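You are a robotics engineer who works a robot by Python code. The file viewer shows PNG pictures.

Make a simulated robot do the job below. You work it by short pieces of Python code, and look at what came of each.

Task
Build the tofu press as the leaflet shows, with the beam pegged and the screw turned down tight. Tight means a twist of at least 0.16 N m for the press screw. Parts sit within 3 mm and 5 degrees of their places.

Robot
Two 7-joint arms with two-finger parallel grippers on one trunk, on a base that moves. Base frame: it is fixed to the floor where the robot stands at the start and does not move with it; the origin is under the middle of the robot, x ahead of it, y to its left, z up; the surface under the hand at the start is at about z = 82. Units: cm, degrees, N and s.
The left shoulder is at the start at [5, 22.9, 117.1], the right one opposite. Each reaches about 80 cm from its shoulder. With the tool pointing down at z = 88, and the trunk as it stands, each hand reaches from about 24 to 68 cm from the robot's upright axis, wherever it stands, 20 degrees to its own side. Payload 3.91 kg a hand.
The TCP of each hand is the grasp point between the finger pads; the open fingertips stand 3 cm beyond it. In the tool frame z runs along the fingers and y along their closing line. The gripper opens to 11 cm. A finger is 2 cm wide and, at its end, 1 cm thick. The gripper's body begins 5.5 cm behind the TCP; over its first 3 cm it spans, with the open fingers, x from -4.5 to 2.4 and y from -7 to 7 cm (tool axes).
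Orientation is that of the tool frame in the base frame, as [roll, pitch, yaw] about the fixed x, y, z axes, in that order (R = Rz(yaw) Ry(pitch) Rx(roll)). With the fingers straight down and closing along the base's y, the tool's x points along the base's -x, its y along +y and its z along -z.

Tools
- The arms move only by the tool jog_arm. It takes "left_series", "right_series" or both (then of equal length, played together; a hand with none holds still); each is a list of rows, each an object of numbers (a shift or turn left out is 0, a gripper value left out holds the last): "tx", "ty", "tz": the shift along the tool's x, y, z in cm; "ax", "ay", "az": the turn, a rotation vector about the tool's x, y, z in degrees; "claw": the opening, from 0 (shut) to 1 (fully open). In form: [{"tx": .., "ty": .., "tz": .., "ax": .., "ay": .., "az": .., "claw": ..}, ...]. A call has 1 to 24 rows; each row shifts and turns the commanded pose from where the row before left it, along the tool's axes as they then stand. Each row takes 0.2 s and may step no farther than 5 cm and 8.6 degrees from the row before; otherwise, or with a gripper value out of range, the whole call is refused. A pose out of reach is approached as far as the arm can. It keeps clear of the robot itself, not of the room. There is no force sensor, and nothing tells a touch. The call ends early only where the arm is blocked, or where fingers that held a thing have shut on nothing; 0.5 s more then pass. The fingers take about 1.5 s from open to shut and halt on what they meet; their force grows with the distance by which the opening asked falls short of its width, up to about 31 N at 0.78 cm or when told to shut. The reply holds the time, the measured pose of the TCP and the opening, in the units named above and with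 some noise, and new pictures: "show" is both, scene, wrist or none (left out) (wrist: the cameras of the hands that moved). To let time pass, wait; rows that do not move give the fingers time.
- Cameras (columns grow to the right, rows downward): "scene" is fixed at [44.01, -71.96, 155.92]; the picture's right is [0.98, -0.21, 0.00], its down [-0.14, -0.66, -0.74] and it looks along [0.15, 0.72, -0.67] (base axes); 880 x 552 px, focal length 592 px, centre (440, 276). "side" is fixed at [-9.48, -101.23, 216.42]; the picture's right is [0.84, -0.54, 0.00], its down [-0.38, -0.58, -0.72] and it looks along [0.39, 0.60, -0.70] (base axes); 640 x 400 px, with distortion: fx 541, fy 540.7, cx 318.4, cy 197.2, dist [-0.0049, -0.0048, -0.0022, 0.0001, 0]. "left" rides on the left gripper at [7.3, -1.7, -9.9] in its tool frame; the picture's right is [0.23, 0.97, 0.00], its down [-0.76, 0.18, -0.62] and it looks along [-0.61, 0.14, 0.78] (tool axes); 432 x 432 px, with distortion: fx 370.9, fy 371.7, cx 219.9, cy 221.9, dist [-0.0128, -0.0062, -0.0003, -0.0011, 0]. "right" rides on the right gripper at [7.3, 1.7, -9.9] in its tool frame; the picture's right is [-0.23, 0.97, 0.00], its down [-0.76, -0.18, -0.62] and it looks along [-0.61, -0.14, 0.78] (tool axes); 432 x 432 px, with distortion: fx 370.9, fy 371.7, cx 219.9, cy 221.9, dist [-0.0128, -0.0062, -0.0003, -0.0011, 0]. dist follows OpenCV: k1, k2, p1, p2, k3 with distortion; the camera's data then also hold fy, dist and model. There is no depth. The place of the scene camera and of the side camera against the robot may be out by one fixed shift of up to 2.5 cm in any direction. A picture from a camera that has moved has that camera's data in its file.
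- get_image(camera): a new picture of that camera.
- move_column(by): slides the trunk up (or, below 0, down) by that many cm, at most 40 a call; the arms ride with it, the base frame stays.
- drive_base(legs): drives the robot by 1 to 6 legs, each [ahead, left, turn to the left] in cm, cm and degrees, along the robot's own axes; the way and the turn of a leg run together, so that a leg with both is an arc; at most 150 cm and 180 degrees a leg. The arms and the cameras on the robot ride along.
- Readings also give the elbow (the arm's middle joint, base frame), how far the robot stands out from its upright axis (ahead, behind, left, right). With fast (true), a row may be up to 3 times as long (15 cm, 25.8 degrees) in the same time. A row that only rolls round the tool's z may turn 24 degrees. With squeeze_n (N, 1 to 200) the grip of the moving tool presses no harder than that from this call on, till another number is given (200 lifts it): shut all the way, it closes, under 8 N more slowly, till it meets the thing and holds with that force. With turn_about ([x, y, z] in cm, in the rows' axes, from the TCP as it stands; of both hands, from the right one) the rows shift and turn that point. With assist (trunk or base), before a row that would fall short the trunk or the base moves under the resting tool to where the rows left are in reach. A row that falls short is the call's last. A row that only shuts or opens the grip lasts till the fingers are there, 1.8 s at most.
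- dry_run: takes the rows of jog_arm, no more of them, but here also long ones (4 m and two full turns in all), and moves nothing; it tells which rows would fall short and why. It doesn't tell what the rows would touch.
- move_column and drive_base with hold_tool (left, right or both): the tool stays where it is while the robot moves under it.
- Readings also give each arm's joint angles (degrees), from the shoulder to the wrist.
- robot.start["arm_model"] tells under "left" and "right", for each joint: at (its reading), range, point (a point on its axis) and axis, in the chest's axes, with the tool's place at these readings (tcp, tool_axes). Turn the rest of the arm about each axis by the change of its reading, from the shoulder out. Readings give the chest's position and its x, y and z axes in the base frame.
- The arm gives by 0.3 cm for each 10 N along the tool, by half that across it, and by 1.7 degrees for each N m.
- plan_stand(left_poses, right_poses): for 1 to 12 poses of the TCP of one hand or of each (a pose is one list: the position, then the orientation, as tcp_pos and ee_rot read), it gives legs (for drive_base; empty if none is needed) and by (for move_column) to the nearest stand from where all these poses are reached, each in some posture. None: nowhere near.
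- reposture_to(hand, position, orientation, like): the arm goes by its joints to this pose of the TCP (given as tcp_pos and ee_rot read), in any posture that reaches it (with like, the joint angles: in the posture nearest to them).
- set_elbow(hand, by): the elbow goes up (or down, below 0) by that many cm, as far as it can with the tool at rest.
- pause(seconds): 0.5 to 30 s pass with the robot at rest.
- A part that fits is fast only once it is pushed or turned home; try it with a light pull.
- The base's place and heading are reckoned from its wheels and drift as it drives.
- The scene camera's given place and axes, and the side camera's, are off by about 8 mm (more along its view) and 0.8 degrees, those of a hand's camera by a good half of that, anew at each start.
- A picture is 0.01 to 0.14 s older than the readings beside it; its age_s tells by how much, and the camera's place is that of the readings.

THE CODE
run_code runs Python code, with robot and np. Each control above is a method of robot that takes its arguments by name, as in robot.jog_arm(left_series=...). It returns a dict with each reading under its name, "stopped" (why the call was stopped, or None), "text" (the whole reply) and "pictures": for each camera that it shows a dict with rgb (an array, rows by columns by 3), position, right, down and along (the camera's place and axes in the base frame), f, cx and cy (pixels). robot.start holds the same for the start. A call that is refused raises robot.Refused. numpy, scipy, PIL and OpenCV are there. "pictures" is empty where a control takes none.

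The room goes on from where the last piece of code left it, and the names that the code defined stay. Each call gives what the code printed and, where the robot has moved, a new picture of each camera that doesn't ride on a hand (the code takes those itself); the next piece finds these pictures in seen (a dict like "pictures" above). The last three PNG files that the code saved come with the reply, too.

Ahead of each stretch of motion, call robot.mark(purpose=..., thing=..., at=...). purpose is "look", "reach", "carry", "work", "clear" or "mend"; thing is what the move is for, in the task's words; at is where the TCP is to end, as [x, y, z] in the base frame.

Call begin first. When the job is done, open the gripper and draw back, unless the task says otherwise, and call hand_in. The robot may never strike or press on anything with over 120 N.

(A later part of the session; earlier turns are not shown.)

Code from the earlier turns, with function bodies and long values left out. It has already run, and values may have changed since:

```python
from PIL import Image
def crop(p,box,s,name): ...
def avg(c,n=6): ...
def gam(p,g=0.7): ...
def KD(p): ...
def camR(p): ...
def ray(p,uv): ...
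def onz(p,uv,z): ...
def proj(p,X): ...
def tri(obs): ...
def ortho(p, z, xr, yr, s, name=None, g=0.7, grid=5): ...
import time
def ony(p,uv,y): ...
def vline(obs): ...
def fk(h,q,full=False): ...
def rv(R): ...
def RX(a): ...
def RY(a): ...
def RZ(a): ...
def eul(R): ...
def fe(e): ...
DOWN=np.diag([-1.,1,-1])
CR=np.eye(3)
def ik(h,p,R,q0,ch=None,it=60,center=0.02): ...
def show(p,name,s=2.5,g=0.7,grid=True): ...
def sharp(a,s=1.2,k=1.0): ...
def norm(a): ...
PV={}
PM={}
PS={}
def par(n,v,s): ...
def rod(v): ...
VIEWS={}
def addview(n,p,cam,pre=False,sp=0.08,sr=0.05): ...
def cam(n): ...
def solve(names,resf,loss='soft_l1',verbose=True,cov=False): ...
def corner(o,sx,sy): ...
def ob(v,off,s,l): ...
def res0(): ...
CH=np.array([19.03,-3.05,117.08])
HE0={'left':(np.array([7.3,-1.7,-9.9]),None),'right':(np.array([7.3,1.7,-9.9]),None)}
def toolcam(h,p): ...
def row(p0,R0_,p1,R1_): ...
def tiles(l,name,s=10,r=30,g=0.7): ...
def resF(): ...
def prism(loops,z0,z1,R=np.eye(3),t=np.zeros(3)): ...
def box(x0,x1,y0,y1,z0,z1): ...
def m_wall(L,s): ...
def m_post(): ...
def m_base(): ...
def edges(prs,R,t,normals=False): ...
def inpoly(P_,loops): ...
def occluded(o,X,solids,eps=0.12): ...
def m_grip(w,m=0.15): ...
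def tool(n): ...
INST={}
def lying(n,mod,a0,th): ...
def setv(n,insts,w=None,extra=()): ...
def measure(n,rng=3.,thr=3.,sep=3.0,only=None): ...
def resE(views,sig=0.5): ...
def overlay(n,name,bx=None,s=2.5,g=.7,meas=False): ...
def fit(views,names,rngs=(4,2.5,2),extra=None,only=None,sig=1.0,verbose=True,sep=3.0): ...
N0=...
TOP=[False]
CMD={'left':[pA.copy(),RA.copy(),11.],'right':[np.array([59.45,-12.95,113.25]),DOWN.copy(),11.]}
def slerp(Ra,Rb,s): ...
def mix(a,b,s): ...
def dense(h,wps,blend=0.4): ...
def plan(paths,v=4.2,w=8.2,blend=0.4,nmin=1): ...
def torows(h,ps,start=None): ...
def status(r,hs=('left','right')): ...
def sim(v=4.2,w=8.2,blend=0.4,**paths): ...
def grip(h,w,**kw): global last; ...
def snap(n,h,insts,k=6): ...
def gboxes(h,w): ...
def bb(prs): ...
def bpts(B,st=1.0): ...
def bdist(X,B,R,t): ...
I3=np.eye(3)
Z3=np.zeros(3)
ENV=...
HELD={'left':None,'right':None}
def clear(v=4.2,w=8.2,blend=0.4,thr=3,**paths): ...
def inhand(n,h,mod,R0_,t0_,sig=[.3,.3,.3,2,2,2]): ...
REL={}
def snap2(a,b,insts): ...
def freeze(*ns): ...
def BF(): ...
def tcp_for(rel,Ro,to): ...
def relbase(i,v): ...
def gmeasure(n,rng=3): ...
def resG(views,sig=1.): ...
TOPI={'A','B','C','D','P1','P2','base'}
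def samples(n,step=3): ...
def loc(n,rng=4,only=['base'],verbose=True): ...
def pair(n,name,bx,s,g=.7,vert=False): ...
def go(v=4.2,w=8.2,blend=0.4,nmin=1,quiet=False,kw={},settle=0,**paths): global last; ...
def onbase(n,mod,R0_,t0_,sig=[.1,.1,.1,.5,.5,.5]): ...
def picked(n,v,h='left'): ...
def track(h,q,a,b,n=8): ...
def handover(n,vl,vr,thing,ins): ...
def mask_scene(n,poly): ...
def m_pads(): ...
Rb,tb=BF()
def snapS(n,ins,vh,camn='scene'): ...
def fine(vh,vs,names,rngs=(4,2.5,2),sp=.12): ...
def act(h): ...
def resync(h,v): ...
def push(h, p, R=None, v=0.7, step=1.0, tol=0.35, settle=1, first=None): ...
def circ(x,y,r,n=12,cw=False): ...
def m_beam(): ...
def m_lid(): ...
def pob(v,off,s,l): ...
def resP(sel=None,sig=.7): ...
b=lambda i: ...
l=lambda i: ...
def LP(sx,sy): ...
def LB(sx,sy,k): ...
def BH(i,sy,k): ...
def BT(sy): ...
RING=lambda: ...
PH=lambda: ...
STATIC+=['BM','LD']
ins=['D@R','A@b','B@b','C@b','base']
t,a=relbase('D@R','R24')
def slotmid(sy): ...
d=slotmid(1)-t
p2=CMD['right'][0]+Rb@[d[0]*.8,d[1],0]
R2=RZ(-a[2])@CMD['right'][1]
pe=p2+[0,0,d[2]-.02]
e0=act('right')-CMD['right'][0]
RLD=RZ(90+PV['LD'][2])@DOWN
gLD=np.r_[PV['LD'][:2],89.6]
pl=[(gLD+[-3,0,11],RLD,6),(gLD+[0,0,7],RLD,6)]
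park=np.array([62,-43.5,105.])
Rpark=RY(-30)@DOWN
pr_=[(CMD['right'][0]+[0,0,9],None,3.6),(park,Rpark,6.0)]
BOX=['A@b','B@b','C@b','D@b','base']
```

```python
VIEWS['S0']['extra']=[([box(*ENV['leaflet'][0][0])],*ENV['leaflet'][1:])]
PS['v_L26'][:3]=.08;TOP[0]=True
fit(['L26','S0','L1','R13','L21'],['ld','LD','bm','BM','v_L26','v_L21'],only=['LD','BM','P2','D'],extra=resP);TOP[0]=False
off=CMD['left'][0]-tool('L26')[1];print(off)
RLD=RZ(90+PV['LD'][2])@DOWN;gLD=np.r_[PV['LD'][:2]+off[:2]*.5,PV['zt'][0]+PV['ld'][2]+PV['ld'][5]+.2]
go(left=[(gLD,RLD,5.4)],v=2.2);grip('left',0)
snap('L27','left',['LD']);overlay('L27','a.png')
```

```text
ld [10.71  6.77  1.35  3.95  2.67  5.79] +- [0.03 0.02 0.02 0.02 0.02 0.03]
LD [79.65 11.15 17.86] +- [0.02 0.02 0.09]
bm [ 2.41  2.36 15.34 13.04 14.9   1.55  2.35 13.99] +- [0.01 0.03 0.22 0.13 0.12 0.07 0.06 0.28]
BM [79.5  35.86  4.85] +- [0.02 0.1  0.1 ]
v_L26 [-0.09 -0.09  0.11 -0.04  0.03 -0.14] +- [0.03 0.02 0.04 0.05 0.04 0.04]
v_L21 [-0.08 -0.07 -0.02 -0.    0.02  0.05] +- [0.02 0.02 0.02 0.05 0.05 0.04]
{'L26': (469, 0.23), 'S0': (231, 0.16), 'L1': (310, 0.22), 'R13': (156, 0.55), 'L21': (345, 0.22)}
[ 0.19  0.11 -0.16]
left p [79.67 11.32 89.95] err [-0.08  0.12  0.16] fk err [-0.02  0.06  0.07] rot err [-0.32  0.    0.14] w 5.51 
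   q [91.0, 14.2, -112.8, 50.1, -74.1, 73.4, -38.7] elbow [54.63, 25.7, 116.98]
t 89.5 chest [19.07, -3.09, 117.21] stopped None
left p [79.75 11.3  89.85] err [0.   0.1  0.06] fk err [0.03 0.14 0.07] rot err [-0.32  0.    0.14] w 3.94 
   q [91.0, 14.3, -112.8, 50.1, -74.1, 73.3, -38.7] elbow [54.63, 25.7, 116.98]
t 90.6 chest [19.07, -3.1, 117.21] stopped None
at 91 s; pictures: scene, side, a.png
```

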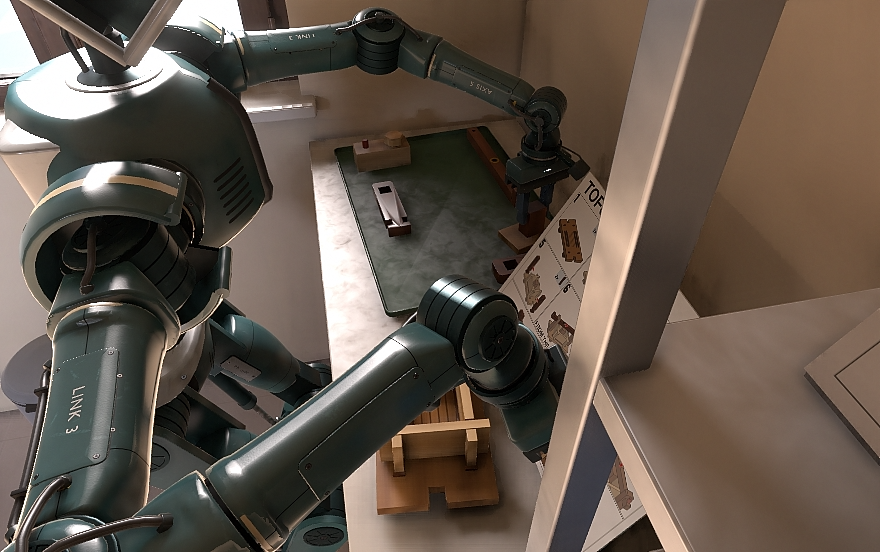

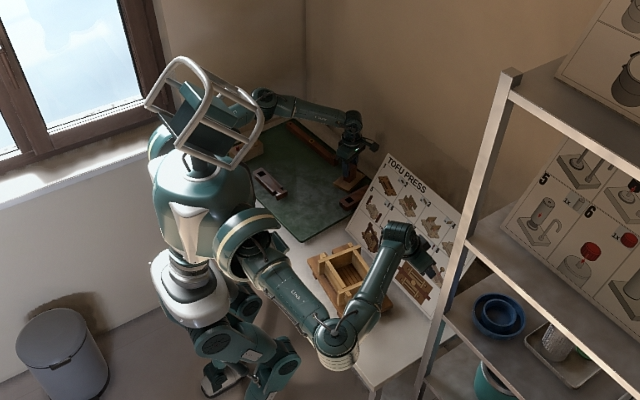

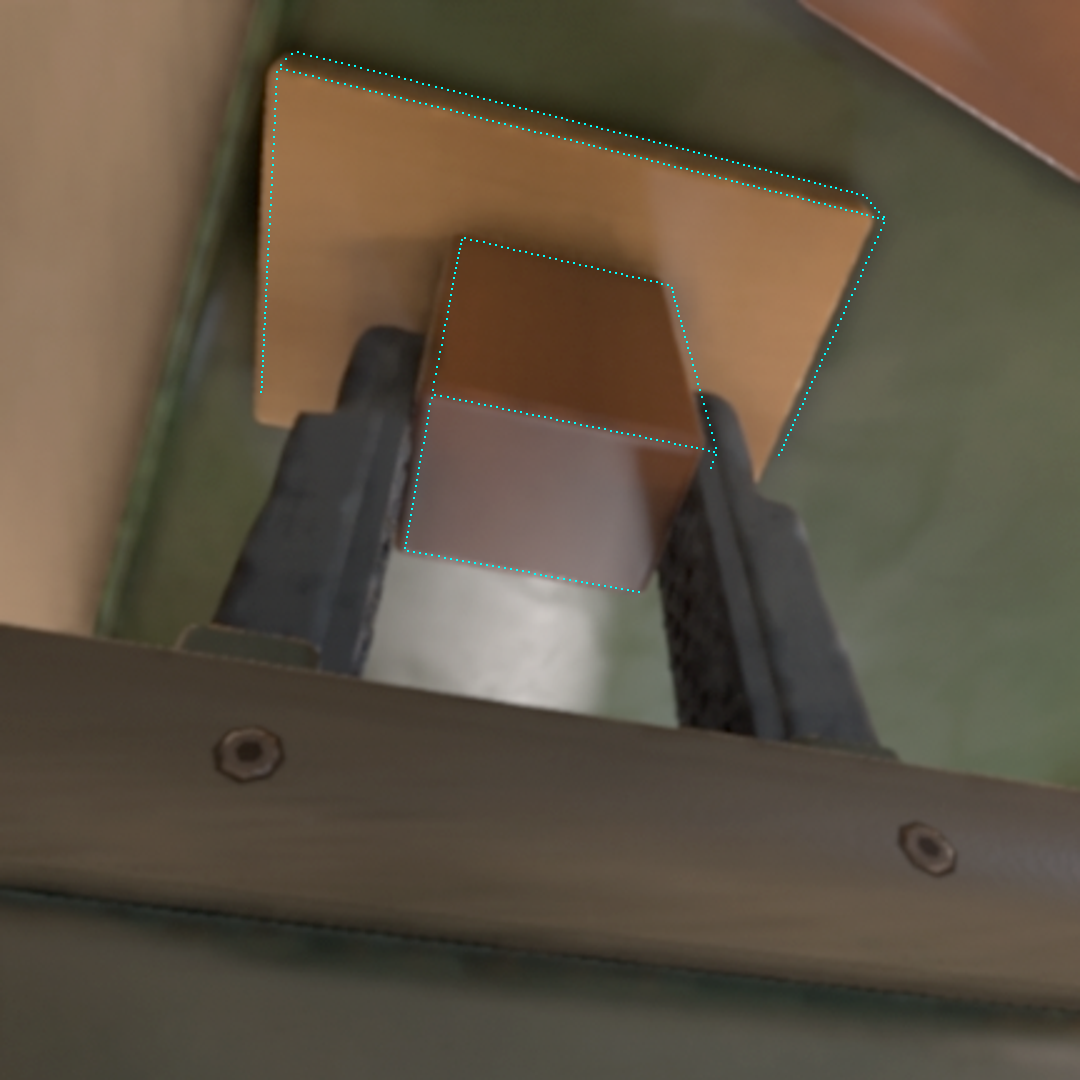

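```python
def picked(n,v,h='left',sig=[.15,.05,.1,.2,.2,.5],rngs=(6,3,2)):
    snap(v,h,[n]);Rt,pt=tool(v);Rw,tw=INST[n][1](None);m=n+'@'+h[0].upper();t=Rt.T@(tw-pt);t[1]=0
    inhand(m,h,INST[n][0],Rt.T@Rw,t,sig);TOPI.add(m)
    VIEWS[v]['insts']=[m];TOP[0]=True;fit([v],[m],rngs=rngs);TOP[0]=False;TOPI.discard(m)
    HELD[h]=(INST[n][0],*REL[m]());print(HELD[h]);STATIC.remove(n)
picked('LD','L27')
p1,R1_=tcp_for(REL['LD@L'](),Rb@RZ(90),tb+Rb@[0.02,0.02,6.8])
pl=[(gLD+[-3,0,12],slerp(RLD,R1_,.05)),(np.array([58,-8,103.]),slerp(RLD,R1_,.6)),(p1+[0,0,3],R1_),(p1,R1_)]
clear(left=pl);sim(left=pl)
```

```text
LD@L [ 0.01 -0.02  0.06 -0.06  0.51 -0.14] +- [0.01 0.   0.01 0.14 0.08 0.07]
{'L27': (274, 0.22)}
('lid', array([[-0., -1., -0.],
       [-1.,  0.,  0.],
       [-0.,  0., -1.]]), array([ 0.11, -0.02,  7.48]))
clearance {('left:held', 'tray'): (0.83, '1/30'), ('left:held', 'P2'): (2.04, '1/30'), ('left:held', 'A@b'): (1.0, '30/30'), ('left:held', 'B@b'): (1.02, '30/30'), ('left:held', 'C@b'): (0.82, '30/30'), ('left:held', 'D@b'): (0.81, '30/30'), ('left', 'right'): (2.87, '30/30')}
rows 16
left end [101. -22. -99.  64. -75.  82.  83.] min [  93.  -22. -112.   53.  -75.   75.  -36.] max [112.  21. -99.  92. -65.  82.  83.] err 5.56 elbow [ 51.55   6.42 122.29]
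left hand would fall short: row 15 (row 15: joint 2 at its end (1 is at the shoulder); short by 2.1 cm and 2.0 degrees; no clear posture reaches the last pose from here; it does with the base -7.1 cm ahead and -7.1 to the left; it does with the tool turned by [-12.0, -9.0, 0.0] degrees about the base axes; with assist the robot looks for a place from which the rows are in reach)
at 91 s; pictures: scene, side
```

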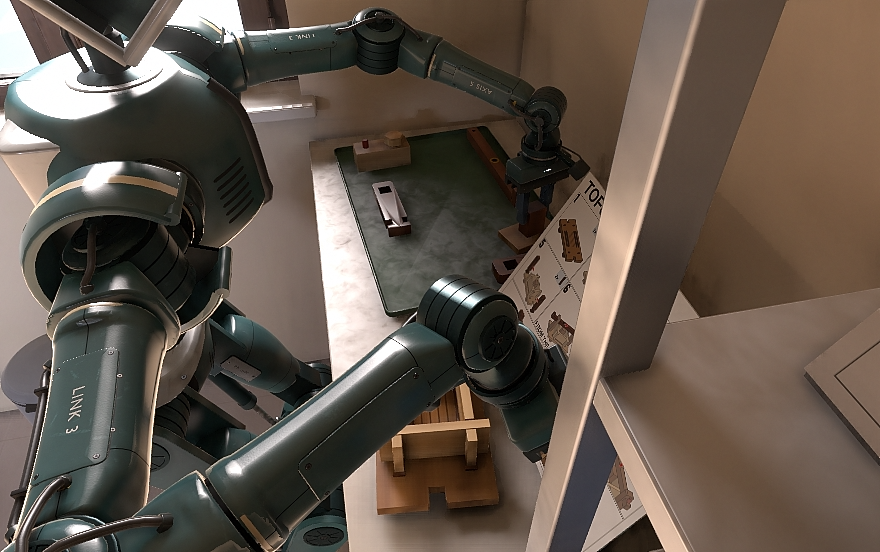

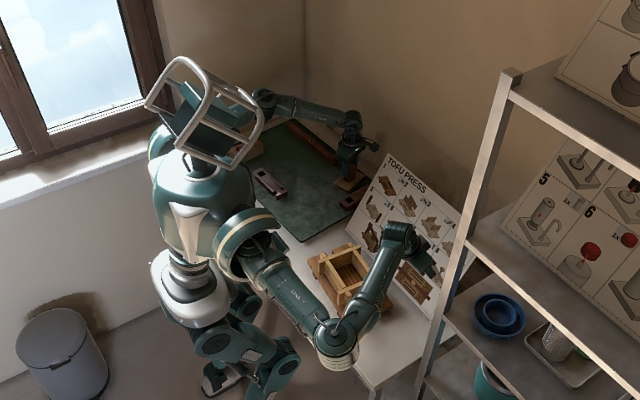

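```python
Rmid=slerp(RLD,RZ(12)@R1_,.75)
pl=[(gLD+[-3,0,12],slerp(RLD,R1_,.05)),(np.array([58,-6,103.]),Rmid)]
clear(left=pl)
robot.mark(purpose='carry',thing='lid',at=(p1-[0,0,6.8]).tolist())
go(left=pl)
r=robot.drive_base(legs=[[0,0,-12]],hold_tool='right');last=r;print(r['text'])
```

```text
clearance {('left:held', 'tray'): (0.83, '1/20'), ('left:held', 'P2'): (2.04, '1/20')}
left p [ 57.86  -5.92 103.05] err [-0.14  0.08  0.05] fk err [-0.24 -0.   -0.03] rot err [-0.16  0.18  0.28] w 3.94 
   q [118.6, 7.3, -111.9, 98.5, -62.4, 70.1, 66.7] elbow [51.69, 21.83, 130.97]
t 93.2 chest [19.07, -3.1, 117.19] stopped None
t: 95.4
left_tcp_pos: [56.33, -14.13, 102.99]
left_ee_rot: [179.8, 0.3, -26.4]
left_width: 3.94
left_joint angles: [118.6, 7.4, -111.9, 98.4, -62.5, 70.2, 66.5]
left_elbow: [56.2, 14.37, 131.17]
right_tcp_pos: [61.52, -43.86, 105.22]
right_ee_rot: [-179.9, 30.0, 179.5]
right_width: 6.05
right_joint angles: [104.5, 69.5, -98.8, 111.8, -99.5, 66.9, -146.8]
right_elbow: [25.13, -56.79, 120.01]
trunk travel left (down, up): [-39.1, 11.2]
robot x, y, heading: [19.12, -3.15, -12.2]
stands out: [53.3, 29.5, 30.7, 57.7]
chest position: [19.08, -3.18, 117.11]
chest axes: [[0.9769, -0.2137, -0.0001], [0.2137, 0.9769, 0.0001], [0.0001, -0.0001, 1.0]]
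at 95 s; pictures: scene, side
```

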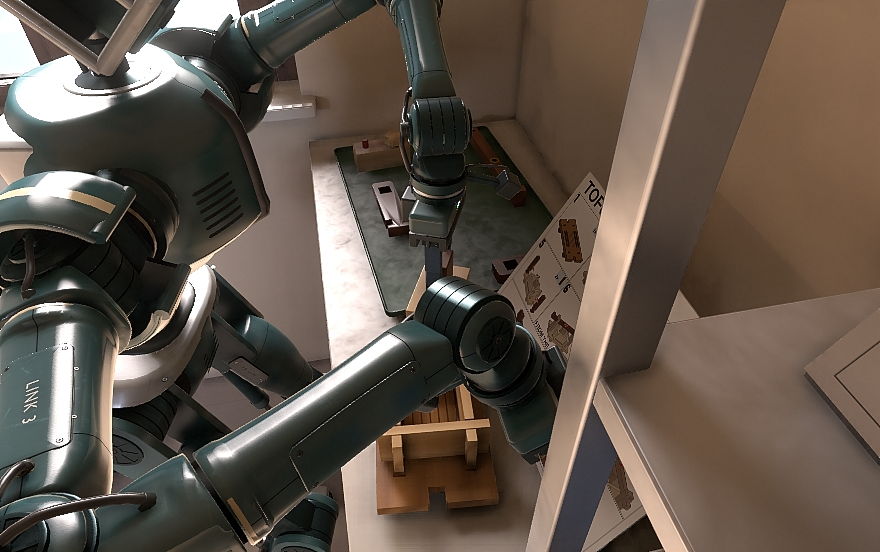

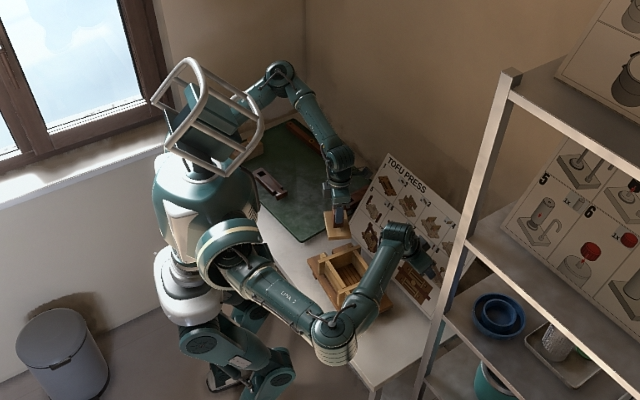

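```python
def act(h): return CR@fk(h,last[h+'_joint angles'])[0]+CH
def status(r,hs=('left','right')):
    for h in hs:
        p=np.array(r[h+'_tcp_pos']);R=fe(r[h+'_ee_rot']);pf=CR@fk(h,r[h+'_joint angles'])[0]+CH
        print(h,'p',p,'err',p-CMD[h][0],'fk err',pf-CMD[h][0],'rot err',np.degrees(rv(R@CMD[h][1].T)),'w',r[h+'_width'],'\n   q',r[h+'_joint angles'],'elbow',r[h+'_elbow'])
    print('t',r['t'],'chest',r['chest position'],'stopped',r['stopped'])
def snap(n,h,insts,k=6):
    p=avg(h,k);addview(n,p,h);setv(n,insts,last[h+'_width'] if h in CMD else None)
    if h in CMD:
        Rt,pt=tool(n);pf=act(h)
        VIEWS[n]['o']=VIEWS[n]['o']+(np.array(last[h+'_tcp_pos'])-pt)*.25+(pf-pt)*.5;PS['v_'+n][:3]=0.06
        VIEWS[n]['cmd']=[np.copy(x) for x in CMD[h]];VIEWS[n]['fk']=pf
    else:
        VIEWS[n]['o']=GF[0]@VIEWS[n]['o']+GF[1];VIEWS[n]['R']=GF[0]@VIEWS[n]['R']
    return p
GF=[I3.copy(),Z3.copy()]
def afterdrive():
    global CH,CR
    A=np.array(last['chest axes']).T;CR=RZ(np.degrees(np.arctan2(A[1,0],A[0,0])))
    c=[np.array(last['chest position'])]
    for h in CMD:
        f=CR@fk(h,last[h+'_joint angles'])[0];c.append(np.array(last[h+'_tcp_pos'])-f)
        p=robot.get_image(camera=h)['pictures'][h];c.append(p['position']-camR(p)@HE0[h][1].T@HE0[h][0]-f)
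    print(np.array(c));CH=np.mean(c,0);print('CH',CH)
    for h in CMD: CMD[h][0]=act(h);CMD[h][1]=fe(last[h+'_ee_rot'])
    ENV['chest']=([(-15,18,-17,17,-22,13)],CR,CH)
def reframe(new):
    # the base has been found at 'new' in the robot's drifted frame: carry the whole map over
    old=OLDB;Z=RZ(new[3]-old[3]);t=np.r_[new[:2],0]-Z@np.r_[old[:2],0];print('drift at base',new-old)
    return Z,t
def applyF(Z,t,keep):
    a=np.degrees(np.arctan2(Z[1,0],Z[0,0]))
    for n,v in VIEWS.items():
        if n not in keep: v['o']=Z@v['o']+t;v['R']=Z@v['R']
    GF[1]=Z@GF[1]+t;GF[0]=Z@GF[0]
    for n in ['P1','P2','BM','LD','BK']:
        if n in PV:
            for D_ in(PV,PM): D_[n][:2]=(Z@np.r_[D_[n][:2],0]+t)[:2];D_[n][2]+=a
afterdrive()
snap('L28','left',BOX+['LD@L']);overlay('L28','a.png')
```

```text
[[ 19.08  -3.18 117.11]
 [ 18.99  -3.01 117.05]
 [ 19.04  -3.04 117.22]
 [ 18.98  -3.1  117.21]
 [ 18.88  -2.84 117.06]]
CH [ 19.    -3.03 117.13]
at 95 s; pictures: a.png
```

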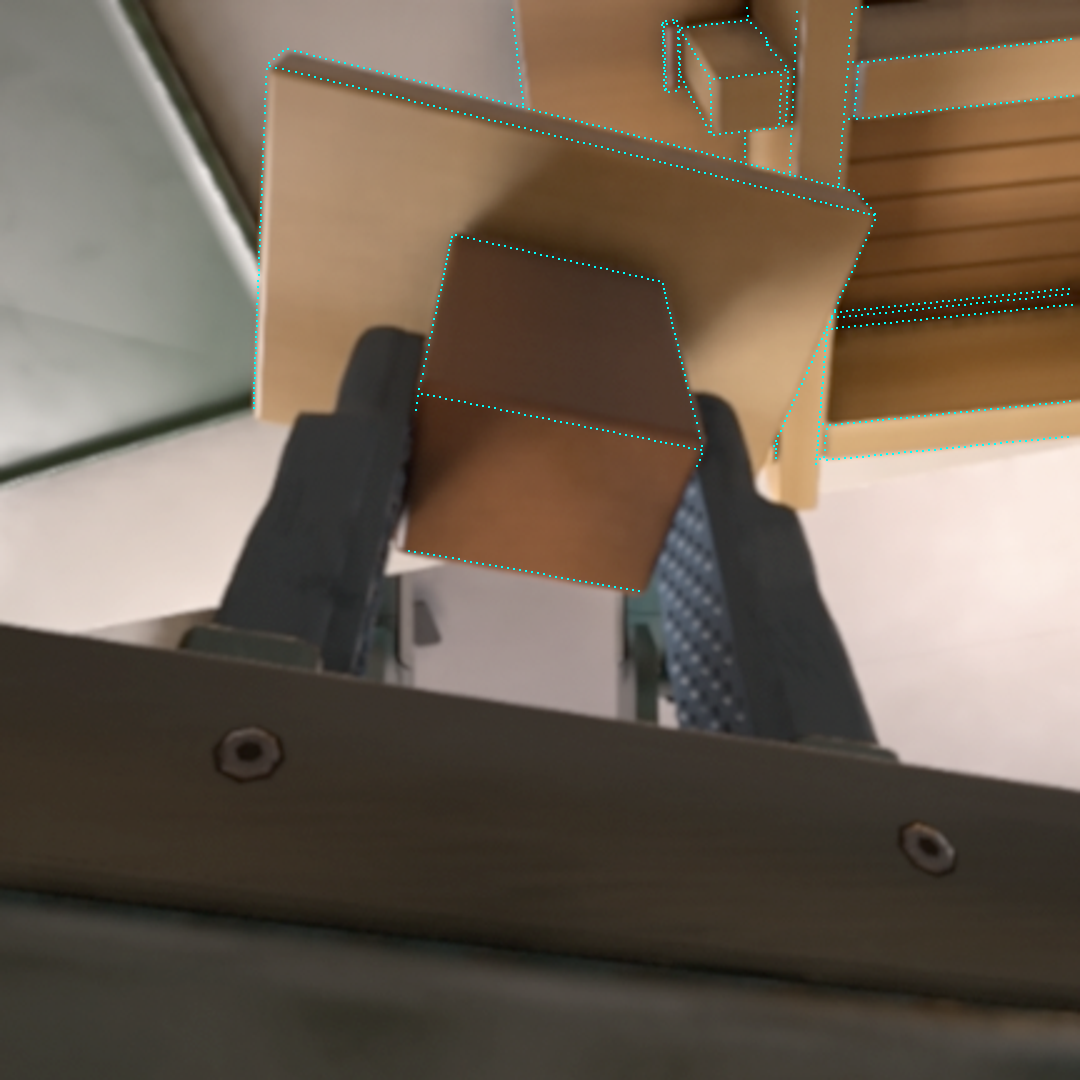

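```python
pl=[(p1+[0,0,3],R1_),(p1,R1_)]
clear(left=pl);sim(left=pl)
go(left=pl,v=3,settle=1)
ins=BOX+['LD@L']
snap('L29','left',ins);print(relbase('LD@L','L29'))
fine(['L29'],[],['LD@L','C@b','D@b']);print(relbase('LD@L','L29'));overlay('L29','a.png')
```

```text
clearance {('left:held', 'A@b'): (1.0, '9/9'), ('left:held', 'B@b'): (1.02, '9/9'), ('left:held', 'C@b'): (0.82, '9/9'), ('left:held', 'D@b'): (0.81, '9/9')}
rows 5
left end [ 112.  -16. -111.   76.  -61.   71.   89.] min [ 112.  -16. -111.   76.  -62.   71.   70.] max [ 118.    4. -109.   95.  -59.   72.   89.] err 0.0 elbow [ 53.45   2.42 127.38]
every row is in reach
left p [ 52.28 -26.32  99.35] err [-0.02 -0.01 -0.13] fk err [-0.06 -0.07 -0.16] rot err [0.19 0.05 0.09] w 3.94 
   q [113.4, -16.8, -112.8, 75.9, -58.7, 69.4, 87.5] elbow [52.82, 2.03, 127.93]
t 97.2 chest [19.07, -3.18, 117.11] stopped None
(array([-0.01, -0.05,  6.66]), array([ 0.09,  0.04, -0.01]))
v_L29 [ 0.11  0.12  0.02  0.09  0.09 -0.01] +- [0.01 0.02 0.01 0.04 0.04 0.03]
LD@L [-0.02 -0.01  0.09  0.03  0.89 -0.28] +- [0.01 0.   0.01 0.09 0.11 0.07]
C@b [ 0.1  -0.02  0.   -0.   -0.    0.11] +- [0.04 0.01 0.   0.02 0.02 0.15]
D@b [-0.    0.06  0.   -0.   -0.    0.05] +- [0.1  0.01 0.   0.02 0.02 0.1 ]
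{'L29': (992, 0.47)}
(array([0.02, 0.09, 6.67]), array([ 0.25, -0.24,  0.12]))
at 97 s; pictures: scene, side, a.png
```

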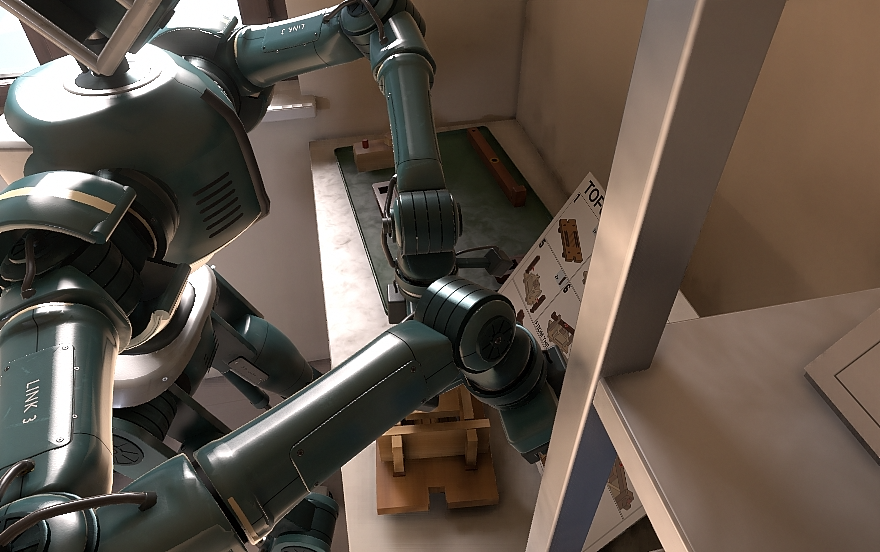

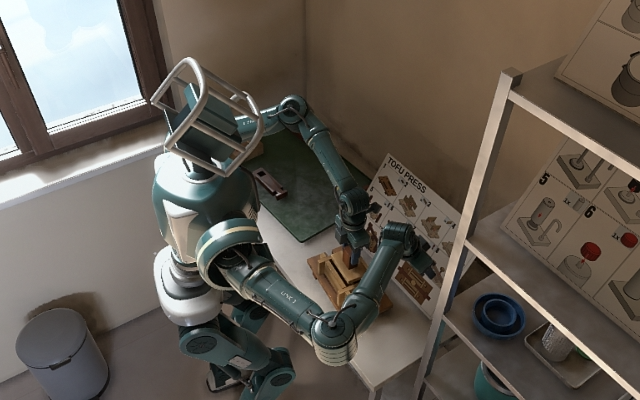

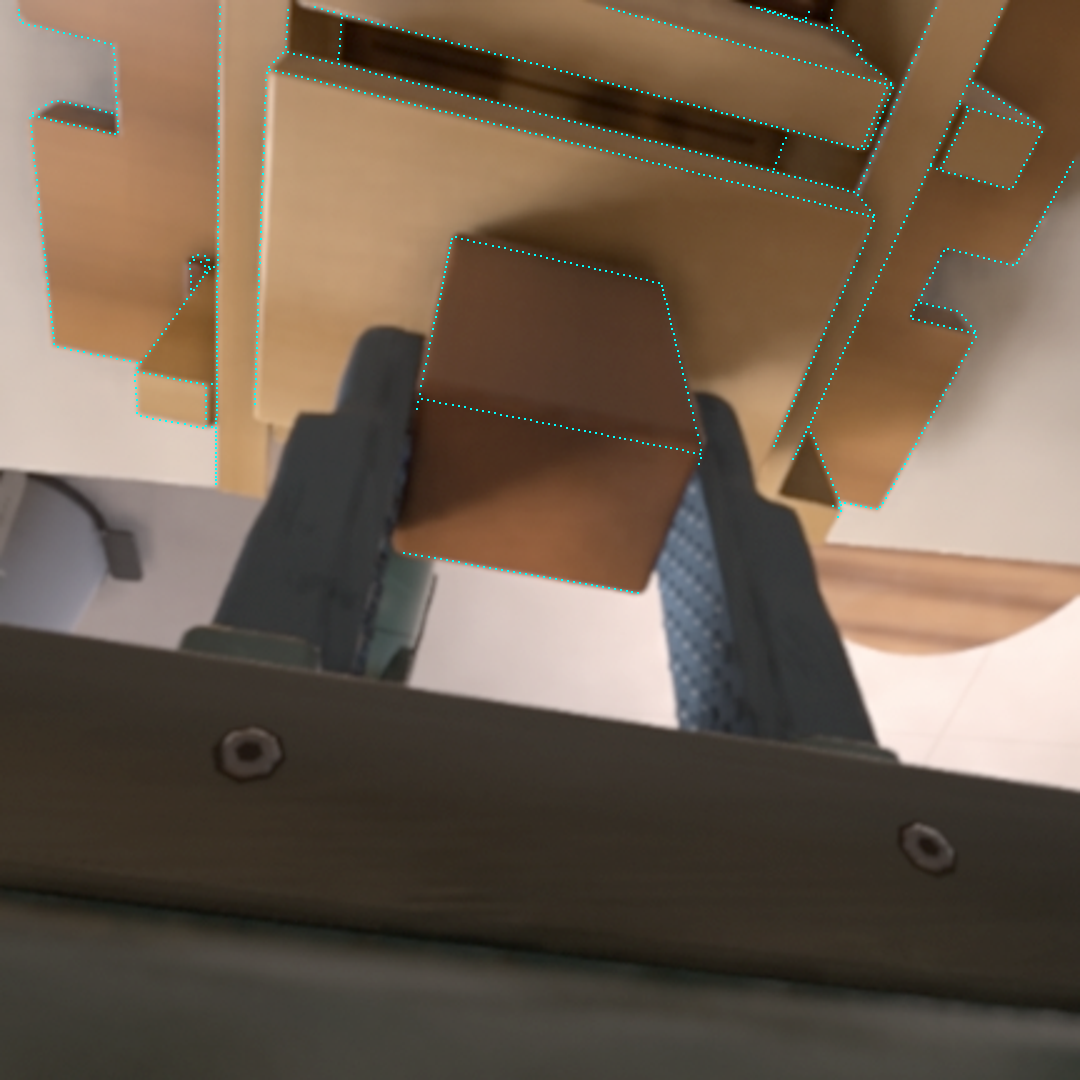

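```python
p2=CMD['left'][0]+Rb@[0,-.07,0]
e0=act('left')-CMD['left'][0]
go(left=[(p2-[0,0,.3],),(p2-[0,0,1.6],)],v=.6,settle=1)
if (act('left')-CMD['left'][0]-e0)[2]<.45: push('left',p2-[0,0,6.88],step=6,v=1.0)
snap('L30','left',ins);fine(['L30'],[],[]);print(relbase('LD@L','L30'));overlay('L30','a.png')
```

```text
left p [ 52.42 -26.45  97.67] err [ 0.12 -0.07 -0.21] fk err [-0.05 -0.1  -0.1 ] rot err [0.19 0.05 0.09] w 3.94 
   q [111.9, -17.4, -114.1, 75.8, -59.7, 67.8, 87.8] elbow [53.03, 1.78, 127.1]
t 98.5 chest [19.07, -3.18, 117.11] stopped None
5.28 lag 0.22 [0.   0.05 0.22] [-0.12 -0.01  0.09]
v_L30 [ 0.1   0.04 -0.14  0.13  0.21 -0.02] +- [0.01 0.01 0.01 0.04 0.03 0.02]
{'L30': (785, 0.5)}
(array([-0.01, -0.03, -0.09]), array([ 0.18, -0.16,  0.11]))
at 100 s; pictures: scene, side, a.png
```

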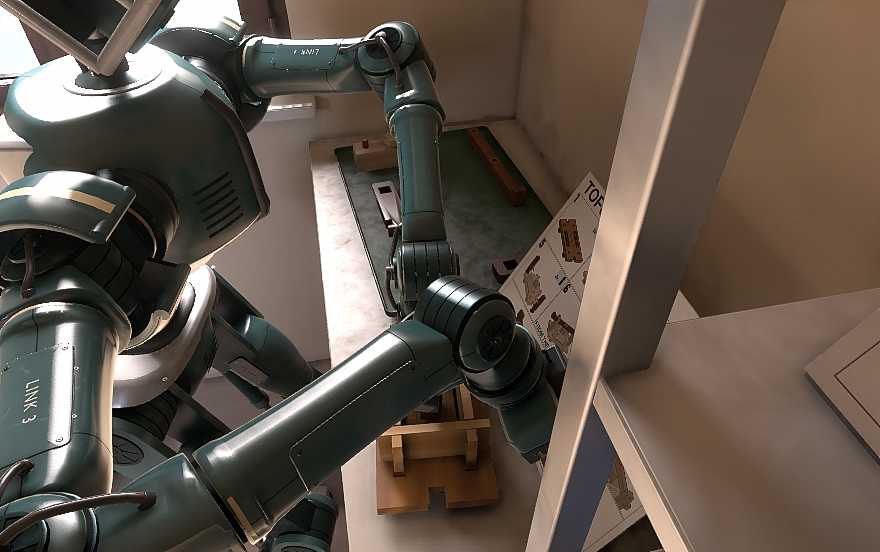

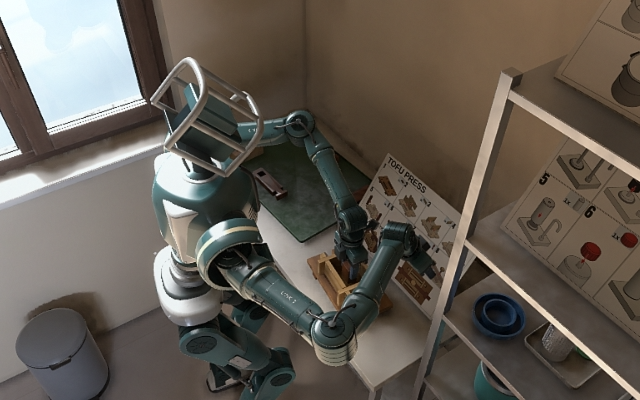

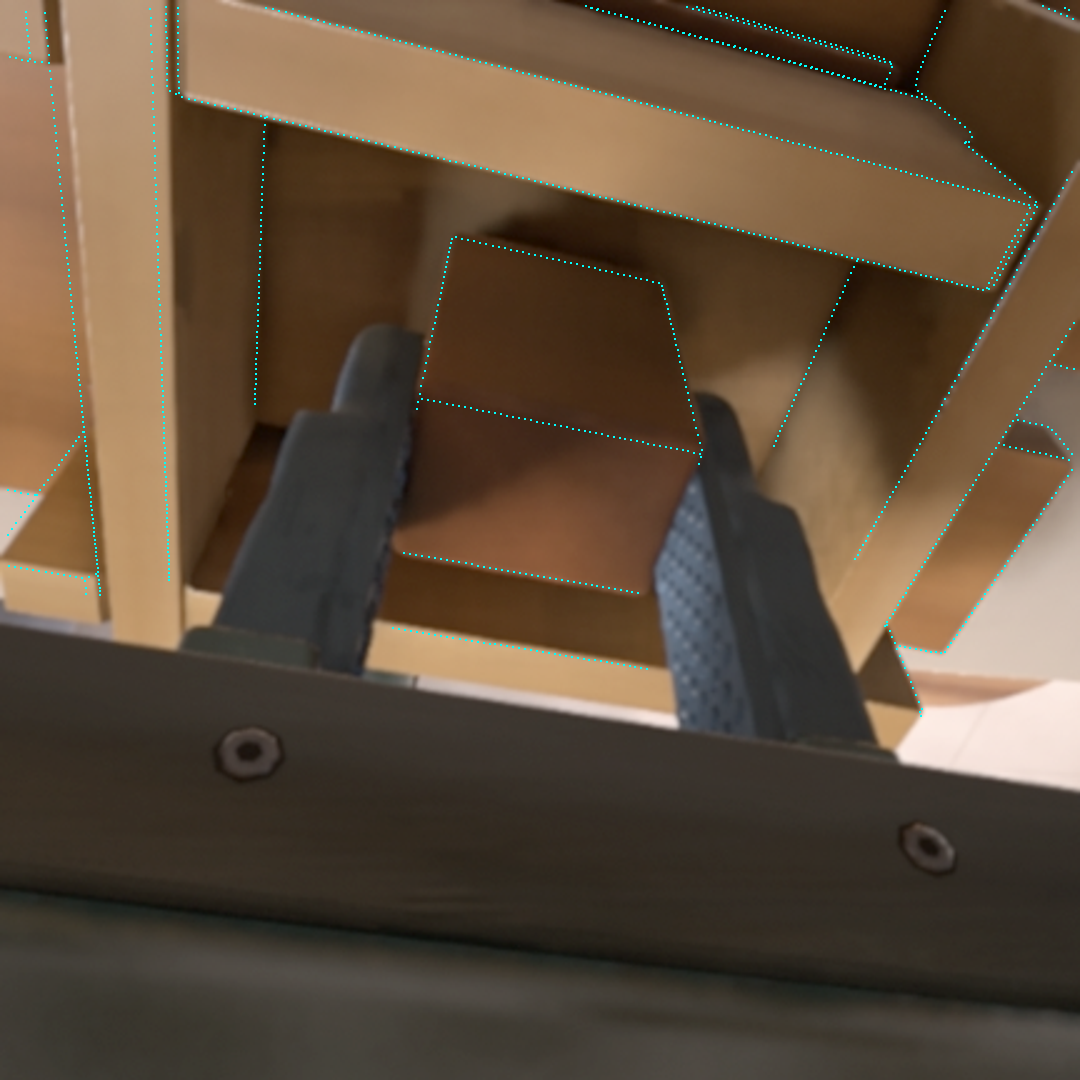

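```python
class TD(dict):
    log=None
    def __getitem__(s,k):
        if s.log is not None: s.log.add(k)
        return dict.__getitem__(s,k)
PV=TD(PV)
def solve2(names,blocks,iters=4,verbose=True):
    deps=[]
    for f in blocks: PV.log=set();f();deps.append(PV.log);PV.log=None
    names=[n for n in dict.fromkeys(names) if any(n in d for d in deps)]
    ix=np.r_[0,np.cumsum([len(PV[n]) for n in names])]
    for it in range(iters):
        x=np.concatenate([(PV[n]-PM[n])/PS[n] for n in names]);H=np.eye(len(x));g=x.copy()
        for f,d in zip(blocks,deps):
            r=f();cols=[];J=[]
            if not len(r): continue
            for i,n in enumerate(names):
                if n in d:
                    for k in range(len(PV[n])):
                        PV[n][k]+=1e-4*PS[n][k];J.append((f()-r)/1e-4);PV[n][k]-=1e-4*PS[n][k];cols.append(ix[i]+k)
            if not cols: continue
            J=np.array(J);w=1/(1+r*r/2);H[np.ix_(cols,cols)]+=(J*w)@J.T;g[cols]+=(J*w)@r
        dx=-np.linalg.solve(H,g)
        for i,n in enumerate(names): PV[n]=PV[n]+dx[ix[i]:ix[i+1]]*PS[n]
    if verbose:
        C=np.sqrt(np.diag(np.linalg.inv(H)))
        for i,n in enumerate(names): print(n,PV[n].round(2),'+-',(C[ix[i]:ix[i+1]]*PS[n]).round(2))
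def fit2(views,names,rngs=(4,2.5,2),gv=(),extra=(),only=None,verbose=True,top=True,sep=3.):
    for i,rg in enumerate(rngs):
        TOP[0]=top
        for n in views: measure(n,rg,only=only,sep=2.0 if VIEWS[n]['cam']=='scene' else sep)
        TOP[0]=False
        for n in gv: gmeasure(n,4)
        solve2(names,[lambda n=n:resE([n],1.) for n in views]+[lambda n=n:resG([n],.6) for n in gv]+list(extra),verbose=verbose and i==len(rngs)-1)
    if verbose: print({n:(len(VIEWS[n]['m']['k']),round(float(np.median(abs(resE([n],1))))*1.48,2)) for n in views})
BK={k:v.copy() for k,v in PV.items()}
PV['v_L30'][:]=[.1,.1,0,0,0,0];PV['D@b'][:]=0
VIEWS['R13']['insts']=['C','P2','D','P1','LD','B@L']
VA=['S0','S19','L1','L2','L3','L5','L11','L16','L21','L26','L27','L28','L29','L30','R1','R5','R7','R10','R13','R14','R16','R19','R20','R24','R25']
for n in VA:
    if n[0]!='S': PS['v_'+n][:3]=.07 if n not in('L28','L29','L30') else [.12,.12,.07]
t0=time.time()
fit2(VA,N0+['gr','ld','LD','bm','BM','A@b','B@b','C@b','D@b','A@L','B@L','A@R','B@R','C@R','D@R','LD@L']+['v_'+n for n in VA],rngs=(3.5,2),gv=['S0','R1','R7','R10','R14','R16','R19','R20','R24','R25','L28','L5'],extra=[resF,resP])
print(time.time()-t0,resF().round(1))
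overlay('L30','a.png');print(relbase('LD@L','L30'))
```

```text
he_left [ 0.11  0.14 -0.74 -0.35  0.1   0.03] +- [0.02 0.02 0.03 0.04 0.04 0.04]
he_right [-0.55 -0.21  0.23 -0.19  0.01  0.48] +- [0.01 0.02 0.03 0.03 0.03 0.03]
he_scene [ 0.22  1.94 -0.07 -0.08 -0.04  0.18] +- [0.12 0.09 0.09 0.05 0.06 0.07]
fing [0.99 5.58 2.95] +- [0.01 0.01 0.03]
zt [82.45] +- [0.04]
wl [17.03  6.    1.19  6.12  1.31  3.02] +- [0.02 0.01 0.   0.01 0.   0.01]
ws [14.06  4.61] +- [0.02 0.01]
cham [0.15] +- [0.]
A [63.19 29.8  -3.56] +- [0.03 0.03 0.06]
B [65.03  7.4   4.46] +- [0.02 0.02 0.07]
C [56.39  7.37 -0.29] +- [0.02 0.02 0.06]
D [72.56 26.02  4.62] +- [0.03 0.03 0.09]
P1 [54.98 19.76  4.62] +- [0.03 0.06 0.08]
P2 [83.16  2.6   4.49] +- [0.06 0.03 0.14]
pd [ 4.38  2.21  2.04  1.6   1.15 13.39 10.28  2.41  2.42  0.6 ] +- [0.01 0.02 0.06 0.07 0.05 0.05 0.05 0.02 0.03 0.05]
base [ 52.34 -26.38  85.15  -6.88] +- [0.02 0.02 0.03 0.04]
bd [15.03 26.02] +- [0.01 0.02]
bn [1.5  2.11 2.18] +- [0.2  0.01 0.01]
br [ 4.61  0.86  0.42  0.46 10.05  8.81  1.65] +- [0.   0.   0.   0.01 0.04 0.01 0.06]
gr [1.21] +- [0.]
ld [10.7   6.74  1.35  3.95  2.77  5.89] +- [0.02 0.02 0.02 0.01 0.01 0.02]
LD [79.75 11.19 17.96] +- [0.03 0.03 0.09]
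bm [ 2.41  2.37 15.44 13.08 14.95  1.56  2.32 14.06] +- [0.02 0.04 0.23 0.13 0.11 0.07 0.06 0.28]
BM [79.58 35.97  4.77] +- [0.04 0.11 0.11]
A@b [ 0.    0.03 -0.01 -0.    0.    0.09] +- [0.01 0.01 0.   0.02 0.02 0.03]
B@b [ 0.02  0.01 -0.   -0.01 -0.01 -0.  ] +- [0.01 0.01 0.   0.02 0.02 0.03]
C@b [ 0.07 -0.04 -0.   -0.01  0.    0.07] +- [0.01 0.01 0.   0.02 0.02 0.08]
D@b [ 0.01  0.05 -0.    0.    0.   -0.04] +- [0.09 0.01 0.   0.02 0.02 0.05]
A@L [ 0.06 -0.01 -0.09  0.21  0.08 -0.16] +- [0.02 0.01 0.04 0.26 0.08 0.07]
B@L [-0.09  0.08  0.01 -0.08 -0.07  0.76] +- [0.04 0.07 0.03 0.09 0.09 0.34]
A@R [-0.04  0.01 -0.06 -0.04  0.56 -0.1 ] +- [0.02 0.01 0.05 0.07 0.16 0.07]
B@R [ 0.11  0.01 -0.11 -0.24  0.89 -0.06] +- [0.02 0.01 0.04 0.09 0.15 0.08]
C@R [ 0.02 -0.02  0.02 -0.3  -0.2   0.04] +- [0.03 0.01 0.04 0.07 0.21 0.06]
D@R [-0.01 -0.04  0.16 -0.52 -0.12 -0.05] +- [0.04 0.01 0.04 0.08 0.27 0.07]
LD@L [ 0.01 -0.02  0.07 -0.06  0.24 -0.27] +- [0.02 0.01 0.04 0.06 0.1  0.06]
v_L1 [ 0.04  0.14 -0.07  0.07  0.    0.02] +- [0.04 0.04 0.04 0.04 0.04 0.04]
v_L2 [ 0.05  0.04  0.02  0.02  0.01 -0.02] +- [0.03 0.03 0.03 0.04 0.05 0.04]
v_L3 [-0.02 -0.04 -0.06 -0.   -0.02  0.01] +- [0.03 0.03 0.03 0.05 0.05 0.04]
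v_L5 [ 0.02  0.04  0.01 -0.02  0.03  0.04] +- [0.03 0.04 0.04 0.04 0.04 0.04]
v_L11 [ 0.01 -0.04  0.08  0.04 -0.01 -0.  ] +- [0.03 0.03 0.03 0.05 0.05 0.04]
v_L16 [-0.03 -0.04  0.04  0.04  0.    0.02] +- [0.02 0.03 0.03 0.05 0.05 0.04]
v_L21 [-0.05 -0.   -0.03  0.01  0.01  0.01] +- [0.03 0.04 0.03 0.05 0.05 0.05]
v_L26 [-0.01 -0.04  0.03 -0.02  0.01 -0.03] +- [0.04 0.03 0.04 0.04 0.04 0.05]
v_L27 [-0.    0.   -0.    0.    0.01  0.01] +- [0.07 0.07 0.07 0.05 0.05 0.05]
v_L28 [-0.02  0.13 -0.01  0.02 -0.08  0.03] +- [0.03 0.03 0.04 0.05 0.04 0.04]
v_L29 [ 0.05  0.05 -0.02  0.04  0.03 -0.04] +- [0.03 0.03 0.03 0.04 0.04 0.03]
v_L30 [ 0.05  0.1  -0.04  0.   -0.04  0.01] +- [0.03 0.03 0.03 0.04 0.04 0.03]
v_R1 [ 0.09 -0.09 -0.01 -0.04 -0.02 -0.04] +- [0.04 0.04 0.04 0.04 0.04 0.03]
v_R5 [ 0.   -0.02  0.04 -0.01  0.02  0.05] +- [0.03 0.03 0.04 0.04 0.04 0.04]
v_R7 [-0.09 -0.06 -0.08 -0.02  0.03 -0.  ] +- [0.03 0.03 0.02 0.04 0.05 0.04]
v_R10 [-0.03  0.07  0.01 -0.02 -0.03  0.03] +- [0.03 0.03 0.03 0.04 0.04 0.03]
v_R13 [ 0.01 -0.01  0.04 -0.    0.   -0.  ] +- [0.03 0.04 0.04 0.04 0.04 0.04]
v_R14 [ 0.04  0.02  0.06 -0.01 -0.02  0.01] +- [0.03 0.03 0.02 0.04 0.04 0.04]
v_R16 [ 0.09 -0.    0.07  0.02  0.05  0.05] +- [0.03 0.03 0.02 0.04 0.04 0.03]
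v_R19 [-0.04 -0.03  0.05  0.02  0.03  0.05] +- [0.03 0.03 0.03 0.04 0.04 0.03]
v_R20 [-0.05 -0.03 -0.08  0.02  0.07 -0.  ] +- [0.03 0.03 0.02 0.04 0.03 0.03]
v_R24 [-0.03 -0.03 -0.04  0.05 -0.01 -0.09] +- [0.02 0.03 0.02 0.04 0.04 0.03]
v_R25 [-0.04  0.02  0.02  0.   -0.05 -0.07] +- [0.02 0.02 0.02 0.04 0.03 0.03]
{'S0': (869, 0.25), 'S19': (250, 0.28), 'L1': (810, 0.27), 'L2': (539, 0.21), 'L3': (408, 0.23), 'L5': (521, 0.53), 'L11': (415, 0.26), 'L16': (325, 0.29), 'L21': (346, 0.16), 'L26': (485, 0.27), 'L27': (451, 0.49), 'L28': (753, 0.38), 'L29': (1010, 0.41), 'L30': (1099, 0.25), 'R1': (440, 0.33), 'R5': (389, 0.26), 'R7': (568, 0.18), 'R10': (624, 0.36), 'R13': (567, 0.24), 'R14': (623, 0.27), 'R16': (566, 0.3), 'R19': (603, 0.38), 'R20': (674, 0.24), 'R24': (827, 0.3), 'R25': (683, 0.38)}
22.0788893699646 [-0.3 -0.1 -0.2 -1.1 -0.7  1.3 -0.2  0.4  0.6 -0.8  0.8  0.   0.1 -0.1 -0.8  0.2]
(array([0.05, 0.07, 0.05]), array([-0.01,  0.22,  0.17]))
at 100 s; pictures: a.png
```

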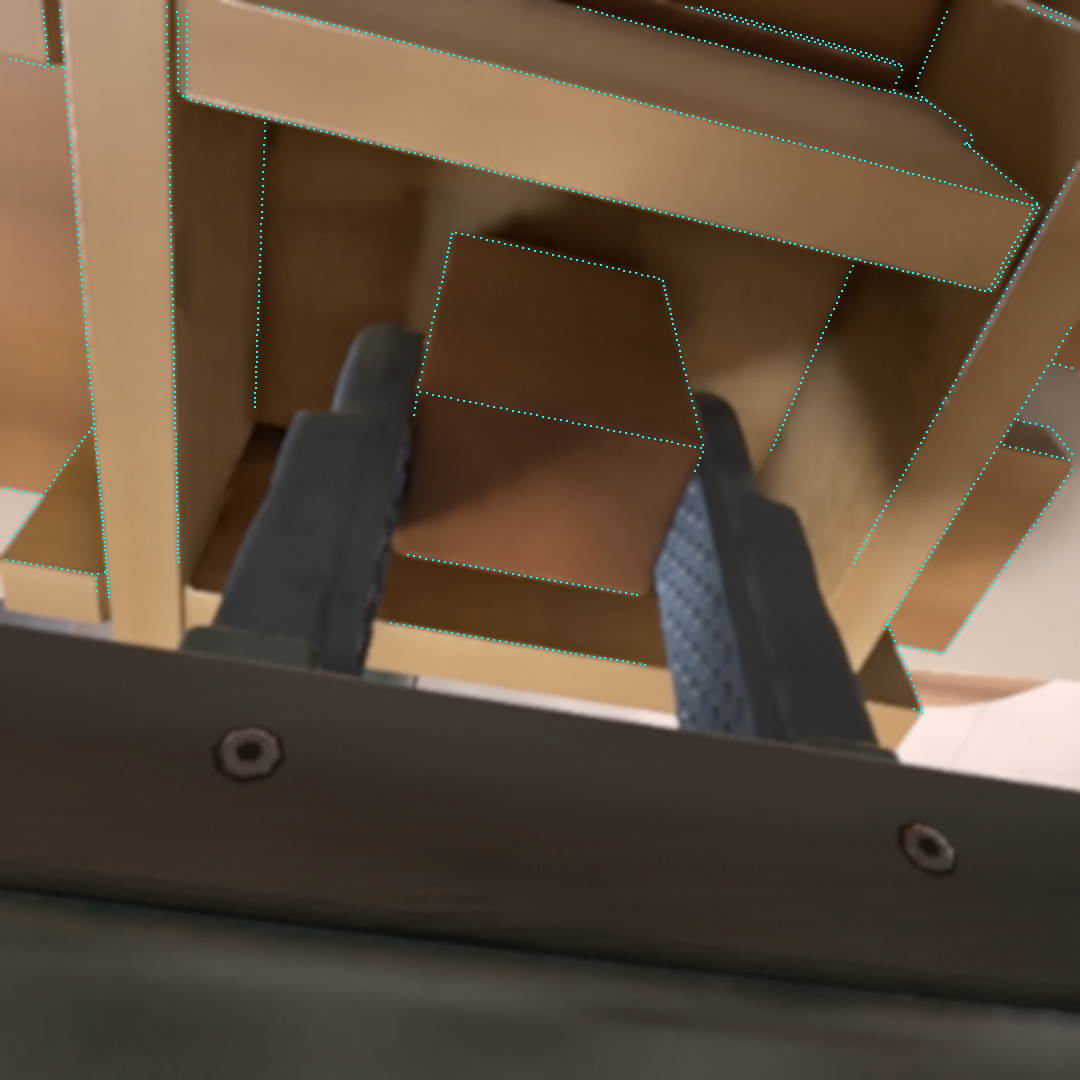

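```python
def at(v,X): return (VIEWS[v]['p'],tuple(np.round(proj(cam(v),X)).astype(int)))
Rb,tb=BF();R,t=INST['P1'][1](None);n1=t+R@[0,-1,0]
tiles([at('L29',tb+Rb@[0,12,0]),at('R25',tb+Rb@[0,12,0]),at('R20',tb+Rb@[0,-12,0]),at('L7',tb+Rb@[0,12,-.5]),at('R6',tb+Rb@[0,12,0]),at('L29',tb+Rb@[0,-12,0])],'a.png',s=6,r=40)
tiles([at('L1',n1),at('L0',n1),at('L26',n1),at('R13',n1),at('R23',n1),at('S0',n1)],'b.png',s=8,r=30,g=.6)
```

```text
at 100 s; pictures: a.png, b.png
```

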